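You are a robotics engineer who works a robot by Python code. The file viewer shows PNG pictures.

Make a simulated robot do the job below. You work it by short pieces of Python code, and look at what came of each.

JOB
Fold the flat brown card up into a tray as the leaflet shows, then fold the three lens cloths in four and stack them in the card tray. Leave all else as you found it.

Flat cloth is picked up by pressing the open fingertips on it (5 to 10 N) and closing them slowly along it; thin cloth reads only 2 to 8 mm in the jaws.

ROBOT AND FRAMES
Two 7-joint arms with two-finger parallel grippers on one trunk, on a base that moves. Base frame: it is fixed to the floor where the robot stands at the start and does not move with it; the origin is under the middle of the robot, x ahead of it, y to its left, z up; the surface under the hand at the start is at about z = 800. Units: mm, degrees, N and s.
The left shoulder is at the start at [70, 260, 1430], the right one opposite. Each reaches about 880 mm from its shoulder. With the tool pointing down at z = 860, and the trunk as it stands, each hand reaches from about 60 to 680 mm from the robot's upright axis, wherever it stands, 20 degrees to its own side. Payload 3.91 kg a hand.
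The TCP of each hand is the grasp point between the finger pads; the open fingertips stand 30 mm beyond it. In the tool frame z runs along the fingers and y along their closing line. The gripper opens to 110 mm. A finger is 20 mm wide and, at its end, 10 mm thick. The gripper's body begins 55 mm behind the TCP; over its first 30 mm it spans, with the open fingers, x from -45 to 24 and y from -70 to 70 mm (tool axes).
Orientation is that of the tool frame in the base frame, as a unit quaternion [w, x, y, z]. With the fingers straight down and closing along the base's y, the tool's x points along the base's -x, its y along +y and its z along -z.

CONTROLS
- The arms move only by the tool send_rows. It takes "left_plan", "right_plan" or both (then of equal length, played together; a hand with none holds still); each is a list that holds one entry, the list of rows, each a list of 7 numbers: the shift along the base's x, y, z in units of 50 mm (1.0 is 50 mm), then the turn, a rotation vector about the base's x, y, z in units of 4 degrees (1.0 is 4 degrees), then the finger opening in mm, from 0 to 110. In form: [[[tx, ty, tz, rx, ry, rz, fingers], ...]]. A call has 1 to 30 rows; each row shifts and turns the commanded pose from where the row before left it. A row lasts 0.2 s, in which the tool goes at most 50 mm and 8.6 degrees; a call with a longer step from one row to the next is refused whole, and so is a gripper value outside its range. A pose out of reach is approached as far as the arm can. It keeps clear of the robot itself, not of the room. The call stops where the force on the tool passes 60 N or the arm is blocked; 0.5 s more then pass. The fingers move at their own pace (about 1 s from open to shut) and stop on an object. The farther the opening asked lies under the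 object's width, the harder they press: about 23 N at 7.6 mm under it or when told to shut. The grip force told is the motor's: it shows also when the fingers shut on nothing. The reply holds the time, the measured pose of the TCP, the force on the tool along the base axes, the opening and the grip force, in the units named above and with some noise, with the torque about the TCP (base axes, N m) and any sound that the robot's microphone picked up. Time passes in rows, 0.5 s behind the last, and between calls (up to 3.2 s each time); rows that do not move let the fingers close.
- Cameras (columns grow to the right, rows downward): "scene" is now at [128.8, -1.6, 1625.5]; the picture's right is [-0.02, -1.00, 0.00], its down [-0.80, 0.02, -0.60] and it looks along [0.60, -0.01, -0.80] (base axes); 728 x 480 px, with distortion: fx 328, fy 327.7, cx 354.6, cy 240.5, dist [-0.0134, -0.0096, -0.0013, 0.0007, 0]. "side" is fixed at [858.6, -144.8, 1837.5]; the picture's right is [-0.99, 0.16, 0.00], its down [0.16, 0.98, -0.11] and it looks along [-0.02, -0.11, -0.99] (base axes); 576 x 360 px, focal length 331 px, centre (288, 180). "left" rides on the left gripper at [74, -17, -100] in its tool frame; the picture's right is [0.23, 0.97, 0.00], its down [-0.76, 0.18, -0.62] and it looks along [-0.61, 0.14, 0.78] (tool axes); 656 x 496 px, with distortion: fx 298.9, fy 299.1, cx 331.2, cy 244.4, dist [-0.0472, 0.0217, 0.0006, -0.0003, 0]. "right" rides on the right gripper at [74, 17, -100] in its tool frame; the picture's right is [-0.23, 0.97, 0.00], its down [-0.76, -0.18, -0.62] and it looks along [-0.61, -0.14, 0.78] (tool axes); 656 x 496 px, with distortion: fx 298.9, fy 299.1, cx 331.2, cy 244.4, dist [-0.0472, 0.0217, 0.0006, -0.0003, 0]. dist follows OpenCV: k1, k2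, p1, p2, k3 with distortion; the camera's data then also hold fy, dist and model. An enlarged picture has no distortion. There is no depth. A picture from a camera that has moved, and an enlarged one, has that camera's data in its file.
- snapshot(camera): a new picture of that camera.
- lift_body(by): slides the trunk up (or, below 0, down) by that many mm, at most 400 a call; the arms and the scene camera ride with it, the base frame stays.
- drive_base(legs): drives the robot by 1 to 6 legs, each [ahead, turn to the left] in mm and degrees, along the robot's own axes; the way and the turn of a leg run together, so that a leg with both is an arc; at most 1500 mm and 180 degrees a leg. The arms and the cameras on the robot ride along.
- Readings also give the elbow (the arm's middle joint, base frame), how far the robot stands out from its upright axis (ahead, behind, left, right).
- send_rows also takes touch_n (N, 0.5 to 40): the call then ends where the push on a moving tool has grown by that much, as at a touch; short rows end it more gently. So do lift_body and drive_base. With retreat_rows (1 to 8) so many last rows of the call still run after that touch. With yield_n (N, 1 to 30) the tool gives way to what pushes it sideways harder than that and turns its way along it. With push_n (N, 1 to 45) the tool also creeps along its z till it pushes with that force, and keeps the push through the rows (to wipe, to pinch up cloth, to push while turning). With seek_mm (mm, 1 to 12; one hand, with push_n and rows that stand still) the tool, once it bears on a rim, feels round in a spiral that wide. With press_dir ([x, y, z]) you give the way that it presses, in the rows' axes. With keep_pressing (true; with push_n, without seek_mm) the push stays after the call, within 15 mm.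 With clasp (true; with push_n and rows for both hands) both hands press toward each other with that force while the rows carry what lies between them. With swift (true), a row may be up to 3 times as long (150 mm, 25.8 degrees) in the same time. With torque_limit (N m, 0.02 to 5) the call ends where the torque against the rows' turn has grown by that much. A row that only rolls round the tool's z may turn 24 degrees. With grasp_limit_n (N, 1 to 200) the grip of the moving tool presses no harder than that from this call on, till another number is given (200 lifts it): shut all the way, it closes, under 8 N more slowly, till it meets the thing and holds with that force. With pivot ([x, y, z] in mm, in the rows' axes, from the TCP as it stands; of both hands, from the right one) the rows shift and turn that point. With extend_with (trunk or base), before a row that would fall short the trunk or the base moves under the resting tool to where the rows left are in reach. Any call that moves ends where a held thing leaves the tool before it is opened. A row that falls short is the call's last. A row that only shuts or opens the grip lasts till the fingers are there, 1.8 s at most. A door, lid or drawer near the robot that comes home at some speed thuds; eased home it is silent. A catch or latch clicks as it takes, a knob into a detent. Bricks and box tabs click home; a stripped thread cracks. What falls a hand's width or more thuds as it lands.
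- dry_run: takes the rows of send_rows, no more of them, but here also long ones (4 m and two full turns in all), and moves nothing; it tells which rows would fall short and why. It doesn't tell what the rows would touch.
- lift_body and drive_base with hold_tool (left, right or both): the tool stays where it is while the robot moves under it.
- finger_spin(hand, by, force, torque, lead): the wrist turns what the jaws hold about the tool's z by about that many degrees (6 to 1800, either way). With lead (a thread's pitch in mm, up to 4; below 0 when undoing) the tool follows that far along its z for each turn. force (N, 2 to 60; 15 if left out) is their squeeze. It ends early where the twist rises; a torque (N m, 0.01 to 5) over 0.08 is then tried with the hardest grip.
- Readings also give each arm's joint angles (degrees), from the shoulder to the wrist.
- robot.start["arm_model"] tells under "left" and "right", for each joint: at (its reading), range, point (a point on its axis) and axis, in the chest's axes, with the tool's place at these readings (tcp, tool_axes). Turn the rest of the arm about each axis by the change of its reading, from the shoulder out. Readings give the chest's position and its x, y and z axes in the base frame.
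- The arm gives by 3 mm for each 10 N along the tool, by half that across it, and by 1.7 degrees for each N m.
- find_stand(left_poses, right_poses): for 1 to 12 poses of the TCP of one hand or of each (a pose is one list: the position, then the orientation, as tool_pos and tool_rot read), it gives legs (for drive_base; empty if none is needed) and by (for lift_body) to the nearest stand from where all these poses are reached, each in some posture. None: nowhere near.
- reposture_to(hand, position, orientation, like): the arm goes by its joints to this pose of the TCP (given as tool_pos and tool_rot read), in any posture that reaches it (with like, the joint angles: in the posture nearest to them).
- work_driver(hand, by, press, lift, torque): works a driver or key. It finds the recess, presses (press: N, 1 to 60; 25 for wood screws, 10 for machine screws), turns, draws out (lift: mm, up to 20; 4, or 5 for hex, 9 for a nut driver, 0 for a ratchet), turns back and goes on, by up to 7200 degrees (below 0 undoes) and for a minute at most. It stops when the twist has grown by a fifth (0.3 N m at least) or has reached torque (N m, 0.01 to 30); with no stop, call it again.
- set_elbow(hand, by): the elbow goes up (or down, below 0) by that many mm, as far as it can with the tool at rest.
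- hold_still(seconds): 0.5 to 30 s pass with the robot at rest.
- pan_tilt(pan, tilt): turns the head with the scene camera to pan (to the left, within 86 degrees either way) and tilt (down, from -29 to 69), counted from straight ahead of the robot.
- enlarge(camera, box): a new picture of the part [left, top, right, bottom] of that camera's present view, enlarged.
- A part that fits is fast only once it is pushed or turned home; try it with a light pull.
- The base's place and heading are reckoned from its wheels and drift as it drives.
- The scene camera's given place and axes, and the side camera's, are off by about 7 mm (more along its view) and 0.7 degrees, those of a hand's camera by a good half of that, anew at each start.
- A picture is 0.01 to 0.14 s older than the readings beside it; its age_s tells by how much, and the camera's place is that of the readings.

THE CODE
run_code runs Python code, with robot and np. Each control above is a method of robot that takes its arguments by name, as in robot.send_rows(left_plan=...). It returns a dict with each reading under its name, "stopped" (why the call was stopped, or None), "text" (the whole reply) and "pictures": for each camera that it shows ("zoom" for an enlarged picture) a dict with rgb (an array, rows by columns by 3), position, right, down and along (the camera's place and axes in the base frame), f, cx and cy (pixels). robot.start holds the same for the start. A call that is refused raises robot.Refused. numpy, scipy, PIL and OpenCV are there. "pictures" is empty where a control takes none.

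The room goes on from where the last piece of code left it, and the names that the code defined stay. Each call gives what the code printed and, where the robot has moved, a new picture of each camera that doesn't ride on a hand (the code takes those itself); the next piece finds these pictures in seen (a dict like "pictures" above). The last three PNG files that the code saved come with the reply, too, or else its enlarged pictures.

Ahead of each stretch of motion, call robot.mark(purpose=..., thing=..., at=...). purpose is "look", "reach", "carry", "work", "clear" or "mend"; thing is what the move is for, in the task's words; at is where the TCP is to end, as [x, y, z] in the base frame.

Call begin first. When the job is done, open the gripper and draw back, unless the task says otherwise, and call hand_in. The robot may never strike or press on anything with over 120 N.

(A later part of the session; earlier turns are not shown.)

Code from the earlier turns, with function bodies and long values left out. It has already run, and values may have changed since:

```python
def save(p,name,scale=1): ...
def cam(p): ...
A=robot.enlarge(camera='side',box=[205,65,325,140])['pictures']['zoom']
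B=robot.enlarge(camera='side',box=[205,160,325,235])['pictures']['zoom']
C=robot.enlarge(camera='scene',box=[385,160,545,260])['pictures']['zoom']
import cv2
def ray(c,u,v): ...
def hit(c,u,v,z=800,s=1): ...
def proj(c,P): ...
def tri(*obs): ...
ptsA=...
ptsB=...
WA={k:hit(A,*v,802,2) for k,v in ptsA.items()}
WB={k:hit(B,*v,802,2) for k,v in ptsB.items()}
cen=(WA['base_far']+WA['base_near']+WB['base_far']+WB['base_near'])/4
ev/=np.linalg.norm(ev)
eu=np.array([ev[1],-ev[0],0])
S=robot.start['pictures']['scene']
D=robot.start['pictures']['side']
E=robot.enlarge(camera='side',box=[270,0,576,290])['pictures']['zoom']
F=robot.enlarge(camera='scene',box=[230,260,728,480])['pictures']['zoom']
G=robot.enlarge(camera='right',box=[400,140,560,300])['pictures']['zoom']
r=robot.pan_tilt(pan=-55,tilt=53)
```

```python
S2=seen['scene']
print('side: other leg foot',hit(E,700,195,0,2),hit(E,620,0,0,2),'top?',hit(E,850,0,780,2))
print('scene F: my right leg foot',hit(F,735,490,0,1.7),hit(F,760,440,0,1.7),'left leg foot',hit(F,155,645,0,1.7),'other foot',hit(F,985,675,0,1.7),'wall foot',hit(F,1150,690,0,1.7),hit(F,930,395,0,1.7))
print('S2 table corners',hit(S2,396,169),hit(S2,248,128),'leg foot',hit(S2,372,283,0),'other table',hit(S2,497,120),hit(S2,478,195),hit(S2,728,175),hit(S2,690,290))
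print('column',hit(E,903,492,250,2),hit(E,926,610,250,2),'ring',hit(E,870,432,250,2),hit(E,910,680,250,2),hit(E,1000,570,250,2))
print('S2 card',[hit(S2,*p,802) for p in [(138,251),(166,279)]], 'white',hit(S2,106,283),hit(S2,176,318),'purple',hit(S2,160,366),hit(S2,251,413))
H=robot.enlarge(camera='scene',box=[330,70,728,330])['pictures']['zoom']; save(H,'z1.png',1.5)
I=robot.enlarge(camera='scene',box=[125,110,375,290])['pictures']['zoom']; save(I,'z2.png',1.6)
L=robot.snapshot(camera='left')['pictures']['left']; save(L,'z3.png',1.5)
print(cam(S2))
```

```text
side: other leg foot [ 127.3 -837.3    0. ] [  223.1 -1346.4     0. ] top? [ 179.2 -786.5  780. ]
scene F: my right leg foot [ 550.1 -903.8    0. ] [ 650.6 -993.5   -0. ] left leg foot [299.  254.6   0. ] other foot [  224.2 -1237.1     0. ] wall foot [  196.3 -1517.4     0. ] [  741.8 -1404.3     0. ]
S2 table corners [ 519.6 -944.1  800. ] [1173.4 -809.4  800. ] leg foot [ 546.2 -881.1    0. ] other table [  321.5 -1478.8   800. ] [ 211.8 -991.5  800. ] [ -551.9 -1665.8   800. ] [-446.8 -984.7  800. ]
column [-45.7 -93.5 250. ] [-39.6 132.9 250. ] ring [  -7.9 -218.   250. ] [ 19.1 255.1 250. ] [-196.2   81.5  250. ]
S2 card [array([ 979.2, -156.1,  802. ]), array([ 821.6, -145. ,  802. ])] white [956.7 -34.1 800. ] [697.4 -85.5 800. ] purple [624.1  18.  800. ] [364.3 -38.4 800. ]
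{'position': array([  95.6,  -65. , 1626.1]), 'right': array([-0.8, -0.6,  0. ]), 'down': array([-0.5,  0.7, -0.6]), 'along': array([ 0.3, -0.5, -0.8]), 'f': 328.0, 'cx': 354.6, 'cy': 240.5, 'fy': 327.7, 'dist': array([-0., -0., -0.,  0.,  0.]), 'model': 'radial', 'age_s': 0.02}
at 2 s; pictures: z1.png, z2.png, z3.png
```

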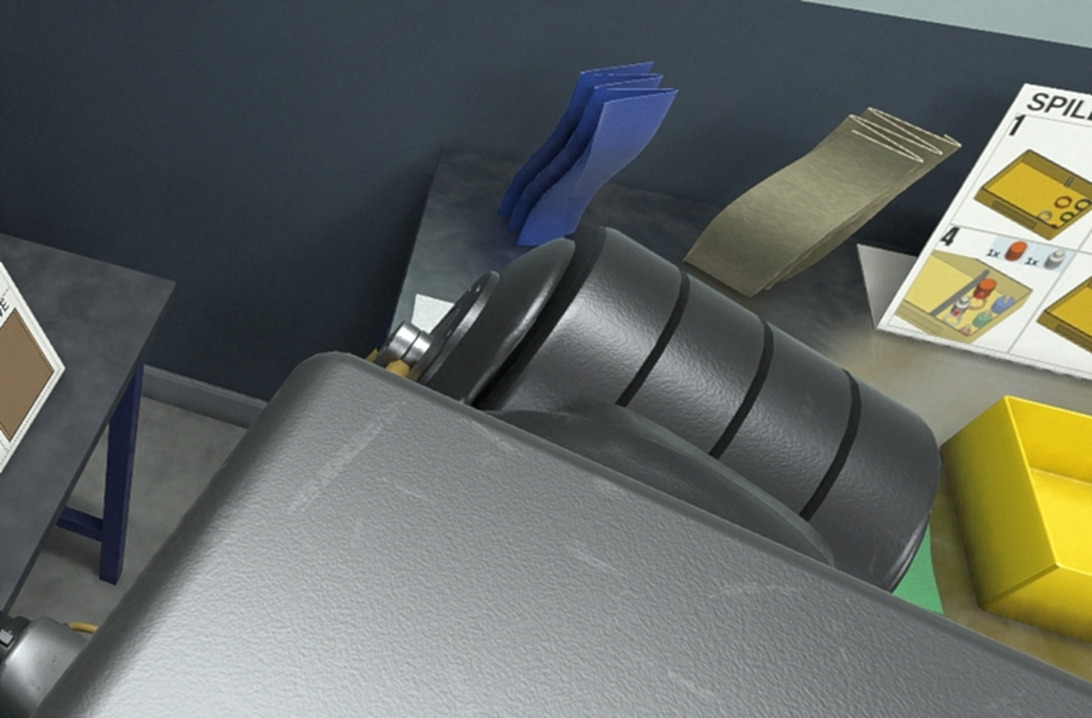

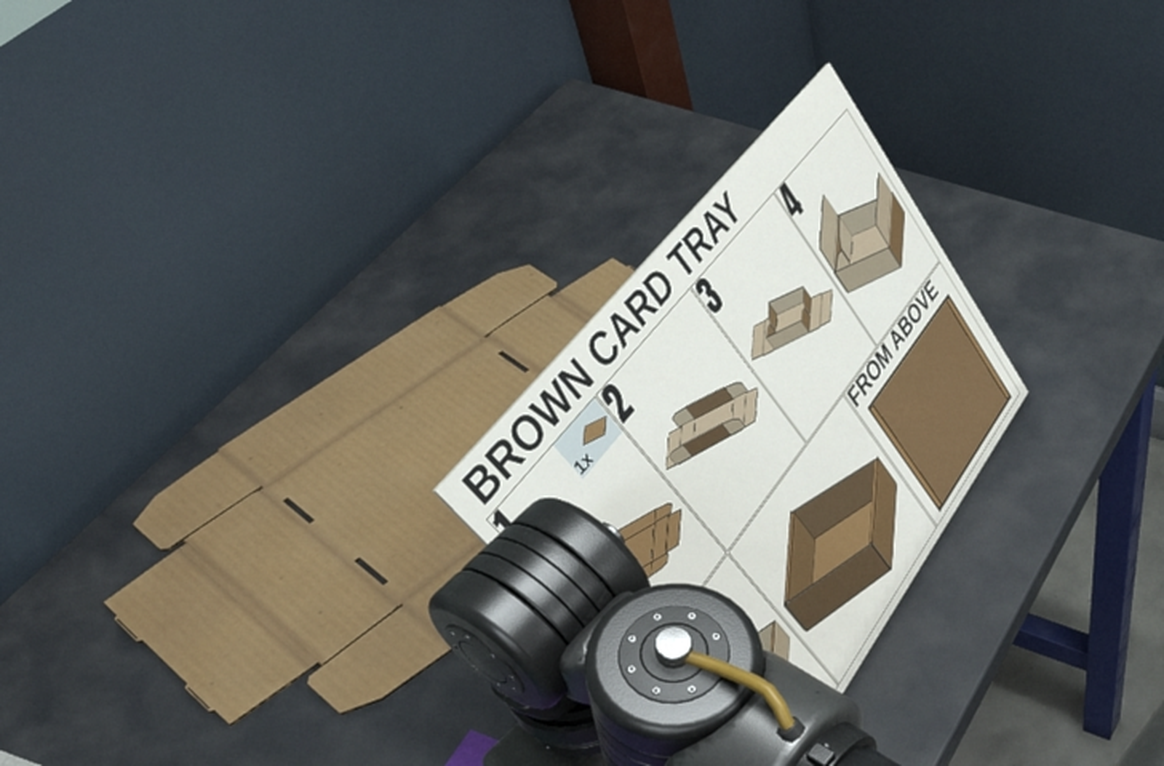

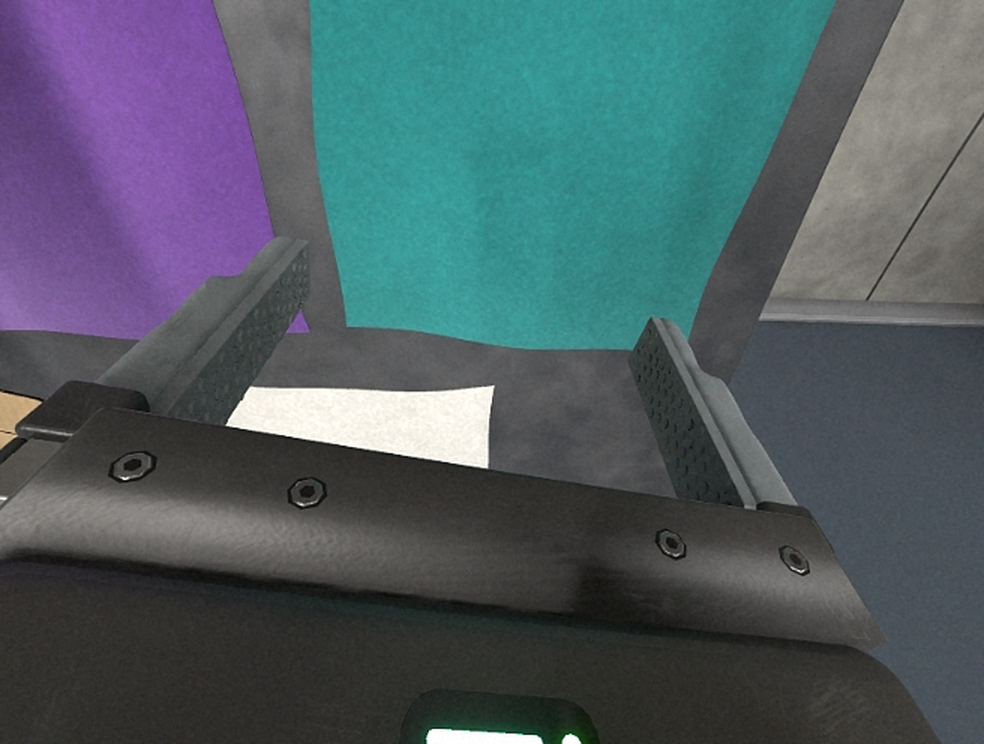

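```python
from scipy.spatial.transform import Rotation as Ro
from scipy.optimize import least_squares
AM=robot.start['arm_model']
def fk(hand,q):
    m=AM[hand];R=np.eye(3);p=np.zeros(3);pts=[]
    for i in range(7):
        a=np.array(m['axis'][i]);a=a/np.linalg.norm(a);c=np.array(m['point'][i])
        pts.append(R@c+p)
        Ri=Ro.from_rotvec(a*np.radians(q[i]-m['at'][i])).as_matrix()
        p=R@(c-Ri@c)+p;R=R@Ri
    T=Ro.from_matrix(np.array(m['tool_axes']).T).as_matrix()
    return R@np.array(m['tcp'])+p,R@T,np.array(pts)
def ik(hand,P,R,q0=None,elz=None,w=0.02):
    m=AM[hand];lo,hi=np.array(m['range']).T
    q0=np.clip(np.array(m['at'] if q0 is None else q0,float),lo+.6,hi-.6)
    def f(q):
        p,Rr,pts=fk(hand,q)
        e=[*(p-P),*(np.degrees(Ro.from_matrix(Rr@R.T).as_rotvec())*4),*((q-q0)*w)]
        if elz is not None: e.append((pts[3][2]-elz)*0.1)
        return e
    s=least_squares(f,q0,bounds=(lo+.5,hi-.5));p,Rr,pts=fk(hand,s.x)
    return s.x,np.linalg.norm(p-P),np.degrees(Ro.from_matrix(Rr@R.T).magnitude()),pts
R0=np.diag([-1.,1,-1])
def rx(a):return Ro.from_euler('x',a,degrees=True).as_matrix()
def ry(a):return Ro.from_euler('y',a,degrees=True).as_matrix()
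def rz(a):return Ro.from_euler('z',a,degrees=True).as_matrix()
# robot axis at n=320, chest z 1430 ; leaflet top at x=231,z=1065
def clear(pts):
    d=1e9
    for a,b in zip(pts[2:6],pts[3:7]):
        for s in np.linspace(0,1,15):
            p=a+(b-a)*s+[0,0,1430]
            if abs(p[1])<260: 
                for k in np.linspace(0,1,20):
                    d=min(d,np.linalg.norm([p[0]-(98+133*k),max(0,abs(p[1])-215),p[2]-(800+265*k)]))
    return d
for name,P,R in [('near wall',(390,-50,830),rz(90)@R0),('far wall',(600,-50,830),rz(90)@R0),('centre tilt',(490,-50,830),rx(20)@rz(90)@R0),('end',(490,-200,830),R0)]:
    for elz in (None,-300,-220,-150):
        q,e,a,pts=ik('right',np.array(P)-[0,0,1430],R,elz=elz)
        print(name,elz,q,round(e,1),round(a,1),'elbow',pts[3]+[0,0,1430],'j5',pts[4]+[0,0,1430],'clear',round(clear(pts)))
```

```text
near wall None [  7.7  -3.  -28.1  80.2 -32.1 -88.1 -29.7] 0.0 0.0 elbow [ 147.5 -225.9 1060.1] j5 [ 351.6 -117.3 1022.5] clear 6
near wall -300 [ 35.3   6.5 -68.7  70.4 -74.7 -53.6  45.1] 0.0 0.0 elbow [ 298.2 -274.6 1127.1] j5 [ 434.2  -94.  1065.9] clear 107
near wall -220 [  55.5    4.4 -109.2   75.   -59.7  -27.7   69. ] 0.0 0.0 elbow [ 376.9 -259.7 1206.8] j5 [ 423.6  -63.  1088.6] clear 165
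near wall -150 [  69.3   -6.1 -140.    79.   -40.2  -12.3   89. ] 0.0 0.0 elbow [ 411.4 -200.2 1275.7] j5 [ 406.5  -50.3 1095.7] clear 165
far wall None [ 47.3 -16.2 -14.6  10.5  -0.2 -58.5 -68.2] 8.1 1.3 elbow [ 355.5 -147.1 1207. ] j5 [ 527.6  -78.9 1063.6] clear 188
far wall -300 [ 45.5 -15.8 -15.   14.2  -0.2 -60.5 -68.2] 8.3 1.4 elbow [ 349.1 -149.6 1198. ] j5 [ 525.8  -79.6 1061.1] clear 178
far wall -220 [ 47.3 -16.2 -14.6  10.4  -0.2 -58.4 -68.2] 8.1 1.3 elbow [ 355.7 -147.  1207.4] j5 [ 527.6  -78.9 1063.7] clear 188
far wall -150 [ 48.9 -16.6 -14.1   6.9  -0.2 -56.5 -68.2] 8.4 1.3 elbow [ 361.3 -144.7 1216. ] j5 [ 528.8  -78.5 1066.3] clear 198
centre tilt None [ 18.8  -8.8  -1.6  59.6 -44.5 -72.5 -42.4] 0.0 0.0 elbow [ 219.8 -201.4 1086.3] j5 [ 440.1 -174.2 1011.7] clear 17
centre tilt -300 [ 33.6   6.5 -44.6  53.7 -60.3 -39.6   4.9] 0.0 0.0 elbow [ 297.5 -281.1 1127. ] j5 [ 494.2 -181.7 1047.8] clear 126
centre tilt -220 [  54.4   10.8 -100.1   60.1  -42.9   -7.3   42.4] 0.0 0.0 elbow [ 373.7 -301.  1206.2] j5 [ 496.6 -148.2 1078.3] clear 211
centre tilt -150 [  69.4    2.2 -142.2   65.1  -15.1    5.5   73.9] 0.1 0.0 elbow [ 415.7 -255.6 1273.8] j5 [ 482.8 -139.5 1081.8] clear 243
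end None [ 13.1  -2.   -8.1  73.4   1.4 -86.7   7. ] 0.0 0.0 elbow [ 185.7 -242.7 1069. ] j5 [ 413.2 -209.3 1024.5] clear 22
end -300 [ 31.2  14.6 -36.8  59.7 -70.6 -59.2  95.5] 0.0 0.0 elbow [ 283.2 -337.3 1125.8] j5 [ 496.4 -266.3 1059.6] clear 263
end -220 [ 52.   20.4 -89.3  63.6 -60.9 -25.2 126.4] 0.0 0.0 elbow [ 358.1 -363.  1205.5] j5 [ 509.6 -226.6 1090.1] clear 254
end -150 [  68.3   14.2 -129.8   69.2  -41.2   -5.7  150.2] 0.0 0.0 elbow [ 408.7 -329.8 1274. ] j5 [ 496.6 -203.8 1097.2] clear 255
at 2 s; pictures: none, as the robot has not moved
```

```python
TH=11.6
nn=rz(TH)@[1,0,0];tt=rz(TH)@[0,1,0];zz=np.array([0,0,1.])
def T2B(n,t,z): return nn*n+tt*t+zz*z
def B2T(P): return np.array([P@nn,P@tt,P[2]])
def ikw(hand,P,R,st,**k):
    x,y,h,zc=st;Rb=rz(h)
    q,e,a,pts=ik(hand,Rb.T@(np.array(P)-[x,y,zc]),Rb.T@R,**k)
    return q,e,a,pts@Rb.T+[x,y,zc]
def leafR(yaw,beta,flip):
    al=np.radians(26.5)
    zt=np.array([-np.sin(al),0,-np.cos(al)]);yt=np.array([np.cos(al),0,-np.sin(al)])*flip
    R=np.stack([np.cross(yt,zt),yt,zt],1)
    R=Ro.from_rotvec(np.array([np.cos(al),0,-np.sin(al)])*np.radians(beta)).as_matrix()@R
    return rz(TH+yaw)@R
st=(240,-522,-3.6,1430)
for flip in (1,-1):
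  for beta in (0,20,40):
    print('flip',flip,'beta',beta,leafR(0,beta,flip)[:,2],leafR(0,beta,flip)[:,0]);q=None
    for (n_,t_,z_,yaw) in [(578,-600,1120,0),(544,-600,1050,0),(600,-780,1070,-40),(740,-975,1050,-90)]:
        q,e,a,pts=ikw('right',T2B(n_,t_,z_),leafR(yaw,beta,flip),st,q0=q)
        print('  ',q,round(e,1),round(a,1),'elbowT',B2T(pts[3]),'j5',B2T(pts[4]))
```

```text
flip 1 beta 0 [-0.4 -0.1 -0.9] [-0.2  1.   0. ]
   [  30.4  -22.5  -37.3   73.9   19.6 -114.5  100.1] 89.8 22.3 elbowT [ 359.5 -723.4 1147.2] j5 [ 560.7 -616.4 1201.3]
   [  24.5  -22.5  -36.    71.4   15.1 -114.5  103. ] 70.1 14.4 elbowT [ 330.7 -716.1 1128.7] j5 [ 539.6 -613.7 1154.9]
   [  35.1  -17.7    1.8   66.3    0.  -114.5  126.8] 83.6 9.7 elbowT [ 384.1 -779.5 1153. ] j5 [ 615.5 -810.1 1171.9]
   [ 62.9  -0.1  26.1  23.5   7.2 -95.9 147.6] 0.0 0.0 elbowT [ 463.3 -933.  1282.6] j5 [  674.9 -1019.2  1231.4]
flip 1 beta 20 [-0.5  0.3 -0.8] [-0.   1.   0.3]
   [  22.9  -22.5  -32.8   86.7   32.9 -114.5   92.6] 70.0 24.2 elbowT [ 323.1 -715.5 1124. ] j5 [ 527.1 -634.  1205.4]
   [  17.1  -22.5  -29.9   83.8   29.1 -114.5   91. ] 52.8 16.2 elbowT [ 293.4 -708.6 1109.6] j5 [ 510.6 -636.9 1159.6]
   [  24.8  -22.5    8.9   88.7   10.4 -114.5  114.4] 49.2 11.2 elbowT [ 335.4 -739.4 1124.1] j5 [ 549.7 -817.3 1177.3]
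   [ 49.6  -9.5  33.1  57.4  20.7 -96.1 131.2] 0.0 0.0 elbowT [ 433.8 -864.1 1206.2] j5 [ 630.2 -991.6 1213.2]
flip 1 beta 40 [-0.5  0.6 -0.7] [0.1 0.8 0.6]
   [  17.5  -22.5  -32.1   96.7   51.3 -114.5   83.4] 52.8 27.5 elbowT [ 295.  -708.1 1110.6] j5 [ 495.3 -641.7 1212.3]
   [  12.2  -22.5  -28.4   92.1   50.2 -114.5   76.1] 40.7 20.4 elbowT [ 267.  -702.2 1099.8] j5 [ 485.1 -646.5 1164.6]
   [  22.   -22.5    6.7   95.5   43.2 -114.5   89.4] 32.9 11.0 elbowT [ 320.9 -734.3 1116.3] j5 [ 529.8 -813.6 1186.4]
   [ 50.7 -20.4  53.7  71.   36.  -84.7 101.4] 0.0 0.0 elbowT [ 440.2 -800.7 1214.1] j5 [ 601.6 -970.4 1210.2]
flip -1 beta 0 [-0.4 -0.1 -0.9] [ 0.2 -1.   0. ]
   [  30.4  -22.5  -37.3   73.9   19.6 -114.5  -79.8] 89.8 22.3 elbowT [ 359.5 -723.4 1147.2] j5 [ 560.7 -616.4 1201.3]
   [  24.5  -22.5  -36.    71.4   15.1 -114.5  -77. ] 70.1 14.4 elbowT [ 330.6 -716.1 1128.6] j5 [ 539.6 -613.7 1154.9]
   [  35.1  -17.7    1.8   66.4    0.  -114.5  -53.2] 83.6 9.7 elbowT [ 383.9 -779.5 1152.9] j5 [ 615.3 -810.1 1171.9]
   [ 62.9  -0.1  26.1  23.6   7.2 -95.9 -32.4] 0.0 0.0 elbowT [ 463.2 -932.9 1282.4] j5 [  674.9 -1019.2  1231.3]
flip -1 beta 20 [-0.5  0.3 -0.8] [ 0.  -1.  -0.3]
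   [  22.8  -22.5  -32.8   86.7   32.8 -114.5  -87.4] 70.0 24.2 elbowT [ 323.1 -715.4 1124. ] j5 [ 527.  -634.1 1205.4]
   [  17.1  -22.5  -29.9   83.8   29.1 -114.5  -89. ] 52.8 16.2 elbowT [ 293.3 -708.6 1109.5] j5 [ 510.6 -636.9 1159.6]
   [  24.8  -22.5    8.8   88.7   10.4 -114.5  -65.6] 49.2 11.2 elbowT [ 335.3 -739.4 1124. ] j5 [ 549.6 -817.3 1177.3]
   [ 49.6  -9.5  33.1  57.4  20.7 -96.1 -48.8] 0.0 0.0 elbowT [ 433.8 -864.1 1206.1] j5 [ 630.2 -991.5 1213.2]
flip -1 beta 40 [-0.5  0.6 -0.7] [-0.1 -0.8 -0.6]
   [  17.5  -22.5  -32.1   96.7   51.3 -114.5  -96.6] 52.8 27.5 elbowT [ 295.  -708.1 1110.6] j5 [ 495.3 -641.7 1212.2]
   [  12.2  -22.5  -28.4   92.1   50.1 -114.5 -103.9] 40.7 20.4 elbowT [ 266.9 -702.2 1099.8] j5 [ 485.  -646.6 1164.5]
   [  22.   -22.5    6.7   95.5   43.2 -114.5  -90.6] 32.9 11.0 elbowT [ 320.8 -734.3 1116.3] j5 [ 529.7 -813.6 1186.4]
   [ 50.7 -20.4  53.7  71.   36.  -84.7 -78.6] 0.0 0.0 elbowT [ 440.2 -800.6 1214.1] j5 [ 601.6 -970.3 1210.2]
at 2 s; pictures: none, as the robot has not moved
```

```python
rng=np.random.default_rng(0)
def margin(hand,q):
    lo,hi=np.array(AM[hand]['range']).T;return np.min(np.minimum(q-lo,hi-q))
def allik(hand,P,R,st,zs=(-380,-320,-260,-200,-140,-80,-20,40)):
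    out=[]
    for elz in zs:
        for q0 in ([30,10,-30,70,-30,-60,0],[60,50,-80,70,30,-60,0],[60,40,-90,70,-50,30,60]):
            q,e,a,pts=ikw(hand,P,R,st,q0=q0,elz=elz,w=0.002)
            if e<1 and a<.5 and not any(np.abs(q-o[0]).max()<8 for o in out): out.append((q,pts))
    return out
for st in [(240,-522,-3.6,1430),(120,-400,-20,1430)]:
  print('stand',st)
  for beta in (-30,0,30,60):
    print(' beta',beta)
    for q,pts in allik('right',T2B(544,-600,1050),leafR(0,beta,-1),st,zs=(-320,-240,-160,-80,0)):
        print('   ',q,round(margin('right',q)),'elbowT',B2T(pts[3]),'j5',B2T(pts[4]))
```

```text
stand (240, -522, -3.6, 1430)
 beta -30
 beta 0
    [  81.9  -21.3 -111.9   54.2  -83.5   27.9   58.8] 1 elbowT [ 497.5 -758.5 1370.4] j5 [ 631.2 -581.8 1294.5]
    [  90.2  -22.5 -127.2   64.   -63.5   41.    72.3] 1 elbowT [ 501.5 -756.3 1412.4] j5 [ 610.5 -585.9 1294.5]
 beta 30
    [ 63.9  -0.  -76.6  69.  -83.5   9.2  57. ] 1 elbowT [ 468.2 -889.4 1270. ] j5 [ 637.9 -728.2 1263.6]
    [  79.1    0.9 -107.1   77.7  -53.6   28.5   72.7] 24 elbowT [ 492.9 -903.3 1350. ] j5 [ 614.6 -719.6 1270.7]
    [  93.5   -6.3 -138.2   83.   -12.2   37.2   95.8] 9 elbowT [ 507.  -867.4 1430. ] j5 [ 598.5 -730.  1263.8]
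 beta 60
    [ 41.9   6.3 -46.5  72.7 -83.5   4.9  44.3] 1 elbowT [ 383.9 -917.8 1162.8] j5 [ 600.3 -829.2 1175. ]
    [ 48.2  11.2 -62.5  76.8 -70.   15.4  50.6] 14 elbowT [ 397.3 -950.  1190. ] j5 [ 593.9 -822.8 1185.6]
    [ 65.2  15.7 -98.5  83.9 -33.8  29.7  69.7] 39 elbowT [ 434.9 -987.3 1270. ] j5 [ 574.3 -816.2 1191.5]
    [  81.     8.7 -133.9   85.8    8.7   32.9   92.5] 13 elbowT [ 476.5 -959.9 1350. ] j5 [ 562.5 -821.9 1181.5]
    [  85.1    3.5 -146.5   85.    24.7   31.2  101.2] 1 elbowT [ 489.7 -933.1 1372.2] j5 [ 562.7 -825.7 1177.3]
stand (120, -400, -20, 1430)
 beta -30
 beta 0
 beta 30
 beta 60
at 2 s; pictures: none, as the robot has not moved
```

```python
st=(240,-522,-3.6,1430)
for beta in (30,45,60):
    print(' beta',beta,leafR(0,beta,-1)[:,2],leafR(0,beta,-1)[:,0]);q=[65,15,-98,84,-34,30,70]
    for (n_,t_,z_,yaw) in [(570,-670,1100,0),(544,-620,1050,0),(544,-620,1080,0),(590,-760,1080,-30),(660,-880,1080,-60),(720,-975,1050,-90)]:
        q,e,a,pts=ikw('right',T2B(n_,t_,z_),leafR(yaw,beta,-1),st,q0=q)
        print('  ',q,round(e,1),round(a,1),round(margin('right',q)),'elbowT',B2T(pts[3]),'j5',B2T(pts[4]),'j6',B2T(pts[5]))
```

```text
beta 30 [-0.5  0.4 -0.8] [-0.  -0.9 -0.4]
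   [  87.1    7.8 -109.4   80.1  -54.4   36.9   70.2] 0.0 0.0 30 elbowT [ 488.  -949.6 1400.9] j5 [ 631.6 -782.3 1321.9] j6 [ 643.4 -765.  1247.3]
   [  80.7    3.2 -109.7   79.7  -51.2   29.9   72.9] 0.0 0.0 26 elbowT [ 491.1 -918.7 1358.5] j5 [ 612.9 -738.8 1270.9] j6 [ 617.4 -715.  1197.3]
   [  83.3    4.3 -107.5   83.1  -52.5   30.3   75.6] 0.0 0.0 27 elbowT [ 492.3 -926.6 1376.7] j5 [ 611.6 -740.1 1300.4] j6 [ 617.4 -715.  1227.3]
   [  80.7   27.1 -102.4   89.8  -47.6   21.8   87.7] 0.0 0.0 36 elbowT [  424.2 -1059.5  1366.8] j5 [ 590.6 -910.5 1296.4] j6 [ 606.1 -878.9 1227.3]
   [ 78.1  37.1 -97.5  81.9 -43.   16.9  99.2] 0.0 0.0 41 elbowT [  377.7 -1107.3  1360.1] j5 [  583.6 -1018.1  1293.1] j6 [ 614.4 -991.  1227.3]
   [ 72.4  38.2 -92.7  70.2 -36.2   6.9 112.6] 0.0 0.0 48 elbowT [  364.9 -1110.3  1333. ] j5 [  583.4 -1069.7  1259.1] j6 [  625.  -1048.4  1197.3]
 beta 45 [-0.5  0.6 -0.6] [-0.2 -0.8 -0.6]
   [  80.1   16.3 -103.    83.4  -46.5   36.5   70.3] 0.0 0.0 37 elbowT [ 461.3 -998.9 1359.4] j5 [ 615.7 -837.5 1288.9] j6 [ 629.9 -804.3 1220.3]
   [  73.7   11.7 -103.9   83.1  -43.1   29.2   71.1] 0.0 0.0 35 elbowT [ 463.9 -968.5 1317.6] j5 [ 597.1 -793.6 1236.8] j6 [ 603.9 -754.3 1170.3]
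   [  76.1   12.9 -101.9   86.9  -44.3   28.9   74.2] 0.0 0.0 36 elbowT [ 465.4 -977.  1333.9] j5 [ 596.2 -795.1 1265.7] j6 [ 603.9 -754.3 1200.3]
   [ 72.   34.9 -95.8  94.7 -36.8  18.2  85.1] 0.0 0.0 47 elbowT [  379.  -1095.1  1325.7] j5 [ 551.4 -951.3 1258.9] j6 [ 574.7 -906.3 1200.3]
   [ 68.3  44.  -90.   89.8 -29.4   8.9  96.8] 0.0 0.0 54 elbowT [  329.4 -1132.7  1321.5] j5 [  532.4 -1038.   1253.1] j6 [ 573.6 -999.  1200.3]
   [ 62.5  43.5 -85.5  80.5 -20.9  -6.2 108.5] 0.0 0.0 61 elbowT [  320.9 -1127.8  1295.8] j5 [  533.  -1067.2  1217.1] j6 [  585.7 -1034.9  1170.3]
 beta 60 [-0.4  0.8 -0.4] [-0.3 -0.6 -0.8]
   [ 71.8  22.7 -97.1  85.2 -37.8  37.8  69.9] 0.0 0.0 46 elbowT [  428.3 -1031.8  1313.7] j5 [ 592.4 -879.5 1245. ] j6 [ 612.4 -834.5 1185.1]
   [ 65.6  17.9 -98.6  84.4 -34.4  31.2  68.6] 0.0 0.0 41 elbowT [  429.4 -1000.8  1273.4] j5 [ 573.4 -834.7 1192.7] j6 [ 586.4 -784.5 1135.1]
   [ 67.7  19.3 -96.7  88.7 -35.4  30.   71.9] 0.0 0.0 42 elbowT [  430.8 -1010.3  1287.5] j5 [ 573.1 -836.7 1220.8] j6 [ 586.4 -784.5 1165.1]
   [ 61.3  40.1 -89.3  97.1 -24.8  17.7  80.9] 0.0 0.0 47 elbowT [  334.  -1112.3  1282. ] j5 [ 510.9 -976.1 1211.3] j6 [ 544.4 -923.7 1165.1]
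   [ 56.1  47.4 -82.6  93.9 -14.2   4.7  90.9] 0.0 0.0 50 elbowT [  287.1 -1139.   1278.3] j5 [  486.5 -1042.5  1202.3] j6 [ 538.7 -998.9 1165.1]
   [ 50.3  44.4 -77.8  84.9  -2.9 -13.7  98. ] 0.0 0.0 59 elbowT [  286.  -1123.4  1248.8] j5 [  491.5 -1051.4  1162.6] j6 [  555.5 -1017.3  1135.1]
at 2 s; pictures: none, as the robot has not moved
```

```python
print('post',B2T(hit(S2,248,128)),B2T(hit(S2,276,135)),B2T(hit(E,153,82,800,2)),B2T(hit(E,112,98,800,2)))
for zc in (1430,1330):
  for d in (380,440):
    st=(0,0,0,zc);print('zc',zc,'d',d)
    for name,hand,P,R in [
      ('hold L','left',(d,70,830),rx(-22)@rz(-90)@R0),
      ('far0','right',(d+100,-60,832),ry(5)@rx(8)@rz(90)@R0),
      ('far1','right',(d+40,-60,870),ry(5)@rx(8)@rz(90)@R0),
      ('near0','right',(d-100,-60,832),ry(-5)@rx(8)@rz(90)@R0),
      ('near1','right',(d-40,-60,870),ry(-5)@rx(8)@rz(90)@R0),
      ('end0','right',(d,-200,832),rx(5)@R0),
      ('end1','right',(d,-100,900),rx(5)@R0)]:
        q,e,a,pts=ikw(hand,P,R,st)
        print('  ',name,'camx',R[:,0],q,round(e,1),round(a,1),round(margin(hand,q)),'el',pts[3],'j6',pts[5])
```

```text
post [  986.7 -1028.8   800. ] [  849.6 -1033.2   800. ] [  953.4 -1018.1   800. ] [ 1011.8 -1015.9   800. ]
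zc 1430 d 380
   hold L camx [-0.   0.9 -0.4] [  5.8  -1.1  -7.8  79.6 -71.3 -67.2 -11.7] 0.0 0.0 13 el [ 138.7  249.1 1056.9] j6 [ 380.   141.2 1006.2]
   far0 camx [-0.  -1.  -0.1] [ 20.1  -8.8  -9.5  60.  -36.2 -83.2 -41.6] 0.0 0.0 14 el [ 226.8 -197.  1090.3] j6 [ 496.4  -86.5 1019.4]
   far1 camx [-0.  -1.  -0.1] [  7.6 -13.5  -4.5  82.6 -37.2 -96.9 -45.7] 0.0 0.0 10 el [ 149.3 -169.6 1070.1] j6 [ 436.4  -86.5 1057.4]
   near0 camx [ 0.  -1.  -0.1] [ -7.7   7.7 -35.2 100.5 -31.  -79.6 -23.3] 0.0 0.0 31 el [  44.7 -293.  1052.7] j6 [ 263.6  -86.4 1019.4]
   near1 camx [ 0.  -1.  -0.1] [ -6.   -3.3 -19.7 100.8 -36.6 -88.7 -34.7] 0.0 0.0 20 el [  59.4 -227.6 1052. ] j6 [ 323.6  -86.4 1057.4]
   end0 camx [-1.  0.  0.] [ -4.6  -4.9  -1.5  94.5  -1.3 -89.9   2.4] 0.0 0.0 18 el [  70.5 -227.  1051.9] j6 [ 380.  -216.6 1021.3]
   end1 camx [-1.  0.  0.] [  -1.4   -4.1  -21.   102.3    2.  -100.7   19. ] 0.0 0.0 14 el [  89.6 -222.1 1052.9] j6 [ 380.  -116.6 1089.3]
zc 1430 d 440
   hold L camx [-0.   0.9 -0.4] [ 13.6  -3.2  -4.6  68.3 -64.7 -67.9 -21.5] 0.0 0.0 19 el [ 188.9  236.8 1070.3] j6 [ 440.   141.2 1006.2]
   far0 camx [-0.  -1.  -0.1] [ 32.2  -9.3 -10.7  40.5 -27.9 -75.1 -48.7] 0.0 0.0 14 el [ 294.2 -193.2 1131.2] j6 [ 556.4  -86.5 1019.4]
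   far1 camx [-0.  -1.  -0.1] [ 18.1 -12.1  -4.   69.1 -37.7 -92.6 -43.9] 0.0 0.0 11 el [ 213.8 -178.6 1088.4] j6 [ 496.4  -86.5 1057.4]
   near0 camx [ 0.  -1.  -0.1] [ -2.6   2.1 -27.   93.3 -35.1 -80.2 -28.2] 0.0 0.0 25 el [  80.4 -260.2 1050.6] j6 [ 323.6  -86.4 1019.4]
   near1 camx [ 0.  -1.  -0.1] [  2.   -6.  -15.4  91.9 -38.4 -88.1 -36.6] 0.0 0.0 17 el [ 113.  -212.4 1056. ] j6 [ 383.6  -86.5 1057.4]
   end0 camx [-1.  0.  0.] [  4.6  -5.   -0.5  84.4  -1.4 -89.    2.4] 0.0 0.0 18 el [ 131.  -226.6 1056.9] j6 [ 440.  -216.6 1021.3]
   end1 camx [-1.  0.  0.] [  6.8  -6.7 -17.3  92.4   2.6 -99.4  15.3] 0.0 0.0 16 el [ 143.6 -206.8 1061.5] j6 [ 440.  -116.6 1089.3]
zc 1330 d 380
   hold L camx [-0.   0.9 -0.4] [  -4.9  -22.5    1.   106.6   -1.7 -102.1  -91.1] 0.0 0.0 1 el [ 71.1 115.9 978.9] j6 [ 380.   141.2 1006.2]
   far0 camx [-0.  -1.  -0.1] [  16.5  -17.4    0.3   81.7  -32.8 -105.6  -52.1] 0.0 0.0 6 el [ 201.9 -146.8  992.7] j6 [ 496.4  -86.5 1019.4]
   far1 camx [-0.  -1.  -0.1] [   7.1  -15.7  -11.2  100.7  -11.9 -114.5  -64.9] 0.0 0.0 1 el [ 145.1 -151.8  974.1] j6 [ 436.4  -86.5 1057.4]
   near0 camx [ 0.  -1.  -0.1] [-15.4  -3.6 -24.4 119.1 -24.6 -99.5 -44. ] 0.0 0.0 15 el [  -3.  -223.7  959.3] j6 [ 263.6  -86.5 1019.4]
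   near1 camx [ 0.  -1.  -0.1] [  -7.9  -10.5  -18.9  117.9  -20.8 -107.7  -53.8] 0.0 0.0 7 el [  48.2 -181.5  959.3] j6 [ 323.6  -86.5 1057.4]
   end0 camx [-1.  0.  0.] [  -3.6   -4.6   -3.6  112.     0.5 -108.4    2.8] 0.0 0.0 7 el [  76.9 -227.7  951.9] j6 [ 380.  -216.6 1021.3]
   end1 camx [-1.  0.  0.] [   0.6   -5.3  -21.4  116.9   -0.  -114.5   21.5] 9.6 3.0 1 el [ 102.6 -214.2  954.7] j6 [ 371.5 -119.1 1079.2]
zc 1330 d 440
   hold L camx [-0.   0.9 -0.4] [   4.9  -22.5    5.3   96.7   -4.4 -101.2  -89.1] 0.0 0.0 1 el [130.7 118.1 983.3] j6 [ 440.   141.2 1006.2]
   far0 camx [-0.  -1.  -0.1] [ 27.4 -15.1   1.4  65.8 -35.  -99.6 -48.5] 0.0 0.0 8 el [ 265.6 -162.4 1019.9] j6 [ 556.4  -86.5 1019.4]
   far1 camx [-0.  -1.  -0.1] [  16.7  -19.6    0.4   88.   -28.5 -112.3  -56.5] 0.0 0.0 3 el [ 201.9 -133.2  997.6] j6 [ 496.4  -86.5 1057.4]
   near0 camx [ 0.  -1.  -0.1] [  -8.6   -9.4  -16.8  112.1  -27.6 -100.7  -48.6] 0.0 0.0 14 el [  43.7 -189.5  958. ] j6 [ 323.6  -86.5 1019.4]
   near1 camx [ 0.  -1.  -0.1] [   0.2  -14.5  -11.8  109.1  -25.3 -107.4  -55. ] 0.0 0.0 8 el [ 101.3 -159.   965.5] j6 [ 383.6  -86.5 1057.4]
   end0 camx [-1.  0.  0.] [   5.3   -5.1   -2.2  102.     0.3 -107.3    2.4] 0.0 0.0 8 el [ 135.5 -225.1  957.8] j6 [ 440.  -216.6 1021.3]
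   end1 camx [-1.  0.  0.] [   9.3   -8.   -17.2  106.6   -0.  -114.5   18.3] 6.1 1.8 1 el [ 159.1 -198.7  966.3] j6 [ 435.8 -117.4 1083.2]
at 2 s; pictures: none, as the robot has not moved
```

```python
from scipy.spatial.transform import Slerp
last=dict(r)
def q2R(q): return Ro.from_quat([q[1],q[2],q[3],q[0]]).as_matrix()
def R2q(R):
    x,y,z,w=Ro.from_matrix(R).as_quat();return [float(w),float(x),float(y),float(z)]
def pose(h): return np.array(last[h+'_tool_pos'],float),q2R(last[h+'_tool_rot'])
cmd={h:[*pose(h),110.] for h in ('left','right')}
def sync(h): cmd[h][0],cmd[h][1]=pose(h)
def upd(r):
    last.update(r);return r
def brief(r,hs=('left','right')):
    print('t',r['t'],'stopped:',r['stopped'])
    for h in hs: print(' ',h,np.array(r[h+'_tool_pos']),'z',np.round(q2R(r[h+'_tool_rot'])[:,2],3).tolist(),'F',r[h+'_wrist_force'],'M',r[h+'_ft_torque'],'w',r[h+'_gripper_width'],'g',r[h+'_grip_force'],'q',r[h+'_joint angles'],'el',r[h+'_elbow'])
    for l in r['text'].split('\n'):
        if not any(l.startswith(k) for k in ('t:','left_','right_','trunk travel','robot x','stands out','chest','head pan')): print('  >',l)
def path(h,wps,v=40,w=7,rnd=0,n=None,ease=True,start=None):
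    """waypoints (P,R,opening) -> one pose per row; rnd = corner rounding (mm)"""
    W=[tuple(start or cmd[h])]
    for p in wps: W.append(tuple(W[-1][i] if p[i] is None else (np.array(p[i],float) if i<2 else float(p[i])) for i in range(3)))
    cost=[max(np.linalg.norm(b[0]-a[0])/v,np.degrees(Ro.from_matrix(b[1]@a[1].T).magnitude())/w,abs(b[2]-a[2])/25,1e-3) for a,b in zip(W,W[1:])]
    S=np.r_[0,np.cumsum(cost)];L=S[-1]
    N=n or max(1,int(np.ceil(L+(1.5 if ease and L>1 else 0))))
    if ease and N>=4:
        vel=np.ones(N);vel[0]=vel[-1]=.4
        if N>=7: vel[1]=vel[-2]=.85
    else: vel=np.ones(N)
    s=np.cumsum(vel)/vel.sum()*L
    Ps=np.array([p[0] for p in W]);sl=Slerp(S,Ro.from_matrix([p[1] for p in W]));G=[p[2] for p in W]
    f=lambda x:np.array([np.interp(x,S,Ps[:,k]) for k in range(3)])
    out=[]
    for x in s:
        x=min(x,L);hw=min(rnd/v,x,L-x)
        P=np.mean([f(x+d) for d in np.linspace(-hw,hw,7)],0)
        out.append((P,sl(x).as_matrix(),float(np.interp(x,S,G))))
    return out
def rows(h,poses):
    P,R,_=cmd[h];o=[]
    for p,r_,g in poses:
        o.append([*map(float,(p-P)/50),*map(float,np.degrees(Ro.from_matrix(r_@R.T).as_rotvec())/4),float(np.clip(g,0,110))]);P,R=p,r_
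    return o
def send(left=None,right=None,quiet=False,dry=False,**kw):
    pl={h:list(p) for h,p in (('left',left),('right',right)) if p}
    N=max(len(p) for p in pl.values())
    for h in pl: pl[h]+= [pl[h][-1]]*(N-len(pl[h]))
    if dry:
        assert N<=30;r=robot.dry_run(**{h+'_plan':[rows(h,p)] for h,p in pl.items()});print(r['text']);return r
    for i in range(0,N,30):
        r=upd(robot.send_rows(**{h+'_plan':[rows(h,p[i:i+30])] for h,p in pl.items()},**kw))
        for h,p in pl.items():
            cmd[h]=list(p[min(i+29,N-1)])
            if r['stopped'] or 'push_n' in kw or 'yield_n' in kw or np.linalg.norm(pose(h)[0]-cmd[h][0])>12: sync(h)
        if r['stopped']: break
    if not quiet: brief(r,tuple(pl))
    return r
def mark(purpose,thing,at): robot.mark(purpose=purpose,thing=thing,at=[round(float(a),1) for a in at])
def stand():
    x,y,h=last['robot x, y, heading'];return (x,y,h,last['chest position'][2])
def model(h,poses,st=None):
    q=np.array(last[h+'_joint angles']);out=[]
    for P,R,g in poses:
        q,e,a,pts=ikw(h,P,R,st or stand(),q0=q);out.append((q,e,a,pts,P,R))
    return out
PL=path('left',[((500,290,1160),ry(-45)@R0,None)],n=10)
PR=path('right',[((470,-215,1000),ry(-12)@R0,None),((480,-200,1180),ry(-45)@R0,None)],rnd=40,n=10)
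LF=np.array([T2B(418+133*k,t_,800+265*k) for k in np.linspace(0,1,15) for t_ in np.linspace(-375,-820,30)])
for h,p in (('left',PL),('right',PR)):
    q,e,a,pts,P,R=model(h,p)[-1];print(h,q,e,a,pts[3],pts[5])
    body=np.array([a_+(b_-a_)*s for a_,b_ in zip([*pts[1:7]],[*pts[2:7],P+R[:,2]*30]) for s in np.linspace(0,1,8)])
    dm=1e9
    for x,y,hd in [(0,0,h_) for h_ in np.linspace(0,-64.5,14)]+[(253*s,-535*s,-64.5) for s in np.linspace(0,1,20)]+[(253,-535,h_) for h_ in np.linspace(-64.5,2,14)]:
        b=body@rz(hd).T+[x,y,0];dm=min(dm,np.linalg.norm(b[:,None]-LF[None],axis=2).min())
    print(' axis-to-leaflet min',dm)
send(left=PL,right=PR,dry=True)
```

```text
left [ 11.4 -10.2  14.4 134.7  -1.7 -99.7 -15.9] 0.0012945170205596293 0.0007116823180485888 [ 171.1  198.5 1069.3] [ 365.6  290.  1294.3]
 axis-to-leaflet min 88.7274222614775
right [  12.9    6.4  -15.5  138.8  -10.1 -106.5   26.2] 0.0003648389133546305 0.00019903658673348147 [ 181.7 -296.7 1069.3] [ 345.7 -200.  1314.4]
 axis-to-leaflet min 112.17101755036629
left hand would fall short: row 2, 3, 4, 5, 6, 7, 8, 9, 10 (row 2: the arm would meet the robot's body; short by 21.0 mm and 4.0 degrees; another posture of the arm reaches the last pose; with extend_with the robot looks for a place from which the rows are in reach)
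right hand would fall short: row 3, 4, 5, 6, 7, 8, 9, 10 (row 3: the arm would meet the robot's body; short by 7.0 mm and 1.0 degrees; another posture of the arm reaches the last pose; with extend_with the robot looks for a place from which the rows are in reach)
at 2 s; pictures: scene, side
```

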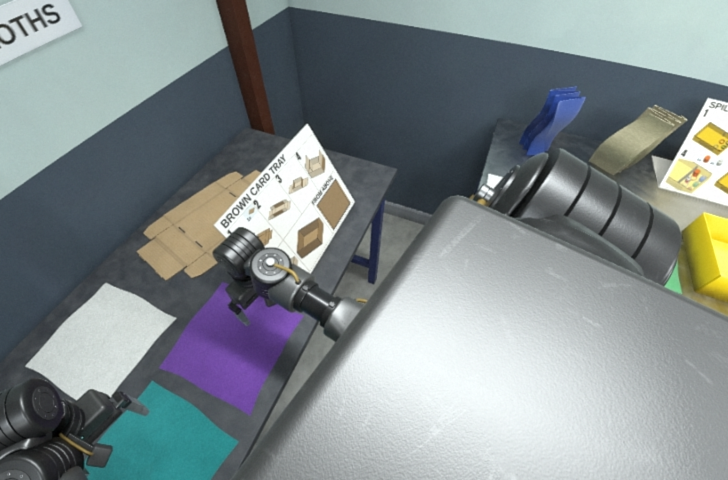

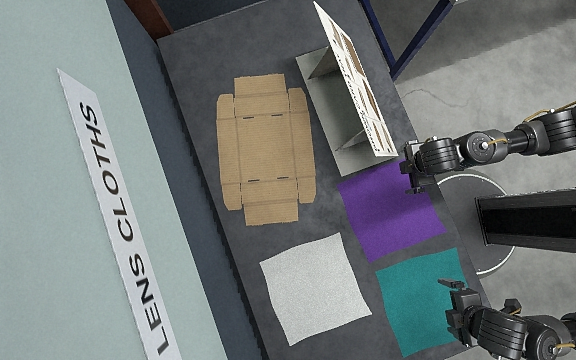

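```python
for PLx,PRx in [
 (path('left',[((540,290,1160),ry(-60)@R0,None)],n=11), path('right',[((500,-220,1000),ry(-25)@R0,None),((540,-220,1170),ry(-60)@R0,None)],rnd=40,n=11)),
 (path('left',[((540,160,1030),ry(-25)@R0,None),((560,260,1160),ry(-60)@R0,None)],rnd=40,n=11), path('right',[((510,-200,1000),ry(-25)@R0,None),((560,-200,1170),ry(-60)@R0,None)],rnd=40,n=11)),
 ]:
    send(left=PLx,right=PRx,dry=True)
    for h,p in (('left',PLx),('right',PRx)):
        for q,e,a,pts,P,R in model(h,p)[::2]: print(h,P,q,pts[3])
```

```text
left hand would fall short: row 10 (row 10: the arm would meet the robot's body; short by 22.0 mm and 5.0 degrees; another posture of the arm reaches the last pose; with extend_with the robot looks for a place from which the rows are in reach)
left [485.9 134.9 990.2] [  14.8   -8.2   -8.8   99.1  -15.3 -113.3   24.5] [ 193.5  199.2 1076.4]
left [ 496.9  166.4 1024.7] [  12.6   -5.2   -7.3  109.4  -16.6 -109.1   22.9] [ 180.1  219.5 1069.2]
left [ 508.8  200.5 1062. ] [  10.4   -2.6   -4.1  118.1  -17.2 -102.4   20. ] [ 166.8  238.5 1063.8]
left [ 520.7  234.6 1099.3] [  8.3  -1.8   1.2 124.4 -16.5 -93.4  14.5] [ 153.5  246.3 1060.2]
left [ 532.6  268.7 1136.7] [  8.2 -12.5  15.  128.3 -13.2 -82.8  -6.2] [ 150.5  183.8 1066.8]
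left [ 540.  290. 1160.] [  24.7  -22.5   16.1  129.    83.5  -81.8 -109.6] [ 242.7  120.8 1121.8]
right [ 497.  -233.3  920.7] [  12.7   -0.8   -3.9   90.9   -0.5 -101.1    4.5] [ 181.2 -255.3 1067.7]
right [ 498.6 -226.4  961.9] [  8.6   0.6  -6.7 103.2  -0.3 -97.6   7. ] [ 155.  -263.1 1060.4]
right [ 503.3 -220.7 1010.6] [  6.1   4.2 -11.1 113.8  -0.1 -92.6  11.9] [ 138.7 -284.6 1057.6]
right [ 516.5 -220.  1070.3] [  7.4  10.8 -16.6 121.8  -0.4 -88.3  20.1] [ 146.  -324.6 1063.6]
right [ 531.  -220.  1131.7] [ 15.4  25.8 -29.7 127.7  -4.1 -83.8  42.7] [ 186.3 -413.6 1102.4]
right [ 540. -220. 1170.] [ 34.   40.9 -49.8 130.2 -20.5 -82.6  81. ] [ 253.3 -492.3 1191.1]
every row is in reach
left [489.2 131.3 987.5] [  15.3   -8.2   -9.3   97.9  -15.3 -112.6   25.1] [ 196.2  198.9 1077.4]
left [ 515.6  146.2 1009.6] [  15.    -4.5  -10.9  103.   -16.5 -105.2   26.9] [ 194.8  222.2 1073.8]
left [ 539.   167.2 1039. ] [ 14.4   0.7 -12.5 108.8 -17.4 -96.8  29.6] [ 191.6  255.5 1070.9]
left [ 548.3  201.4 1083.8] [ 12.6   5.7 -10.9 117.2 -17.8 -89.7  30.1] [ 180.2  289.3 1068.6]
left [ 555.5  237.4 1130.7] [ 10.9  10.9  -8.1 123.6 -17.4 -80.9  30.5] [ 168.7  325.  1070.1]
left [ 560.  260. 1160.] [ 10.   15.5  -7.8 126.3 -14.  -74.2  30.4] [ 162.1  354.6 1075.1]
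right [ 498.  -231.3  920.7] [  12.8   -0.8   -4.2   90.7   -0.4 -101.     4.8] [ 182.3 -254.8 1068. ]
right [ 504.3 -215.   961.9] [  9.7   0.7  -8.8 101.9   0.  -97.3   8.8] [ 161.8 -262.6 1062.1]
right [ 513.7 -201.7 1010.6] [  8.6   5.3 -15.7 111.5   0.6 -92.5  16. ] [ 154.1 -289.5 1061.2]
right [ 530.7 -200.  1070.3] [ 11.6  13.1 -23.2 118.9   0.9 -88.3  25.5] [ 170.6 -336.2 1071.9]
right [ 548.7 -200.  1131.7] [ 22.2  27.6 -39.  124.    0.3 -84.2  46.1] [ 220.7 -420.7 1120.4]
right [ 560. -200. 1170.] [ 42.   40.1 -62.4 126.1  -5.  -82.8  74.2] [ 284.3 -485.4 1211.6]
at 2 s; pictures: scene, side
```

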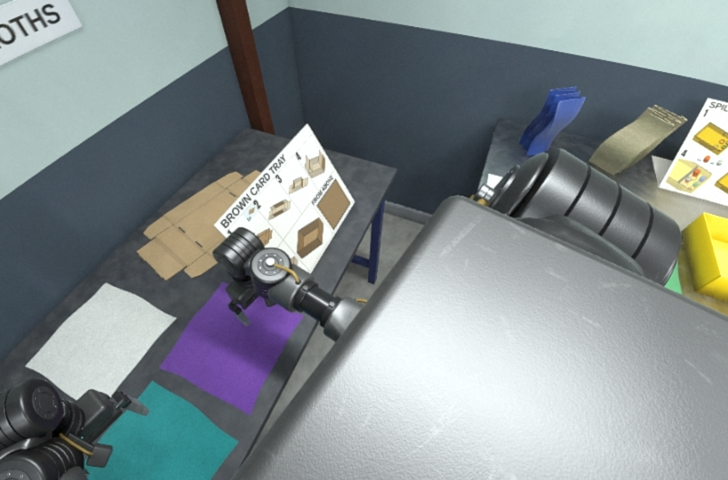

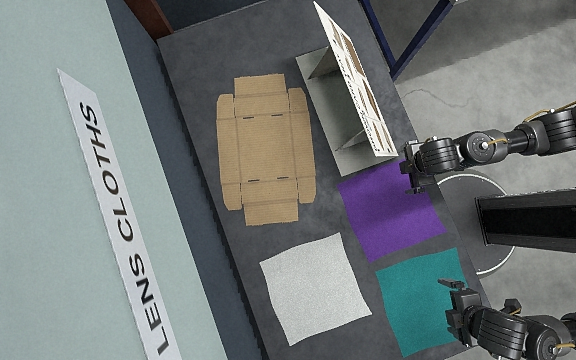

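```python
mark('reach','leaflet (to make room for the card)',(660,-480,1130))
send(left=PLx,right=PRx)
r=upd(robot.pan_tilt(pan=0,tilt=62))
for h in ('left','right'):
    q=last[h+'_joint angles'];p,R,pts=fk(h,q);pts=pts+last['chest position'];P=pose(h)[0]
    body=np.array([a_+(b_-a_)*s for a_,b_ in zip([*pts[1:7]],[*pts[2:7],P+R[:,2]*30]) for s in np.linspace(0,1,8)])
    dm=1e9
    for x,y,hd in [(0,0,h_) for h_ in np.linspace(0,-64.5,14)]+[(253*s,-535*s,-64.5) for s in np.linspace(0,1,20)]+[(253,-535,h_) for h_ in np.linspace(-64.5,2,14)]:
        b=body@rz(hd).T+[x,y,0];dm=min(dm,np.linalg.norm(b[:,None]-LF[None],axis=2).min())
    print(h,' axis-to-leaflet min',dm)
obs0={c:robot.snapshot(camera=c)['pictures'][c] for c in ('left','right','scene','side')}
save(obs0['left'],'z1.png',1.4);save(obs0['right'],'z2.png',1.4)
```

```text
t 4.7 stopped: None
  left [ 560.2  259.5 1160.3] z [0.865, -0.001, -0.501] F [0.0, 0.1, -0.2] M [0.0, -0.03, -0.01] w 110.0 g 0.0 q [11.2, 20.3, -12.7, 126.7, -12.7, -74.6, 35.9] el [169.0, 385.0, 1085.0]
  right [ 560.1 -200.2 1170. ] z [0.866, -0.003, -0.5] F [-0.2, -0.1, 0.3] M [0.0, 0.01, 0.02] w 110.0 g 0.1 q [42.6, 40.8, -63.2, 126.6, -5.3, -83.1, 75.2] el [286.0, -486.0, 1215.0]
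  > left joints allow a turn about the tool's z of: [320.0, -80.0]
  > right joints allow a turn about the tool's z of: [140.0, -280.0]
left  axis-to-leaflet min 20.15629925772279
right  axis-to-leaflet min 102.63070777877262
at 6 s; pictures: scene, side, z1.png, z2.png
```

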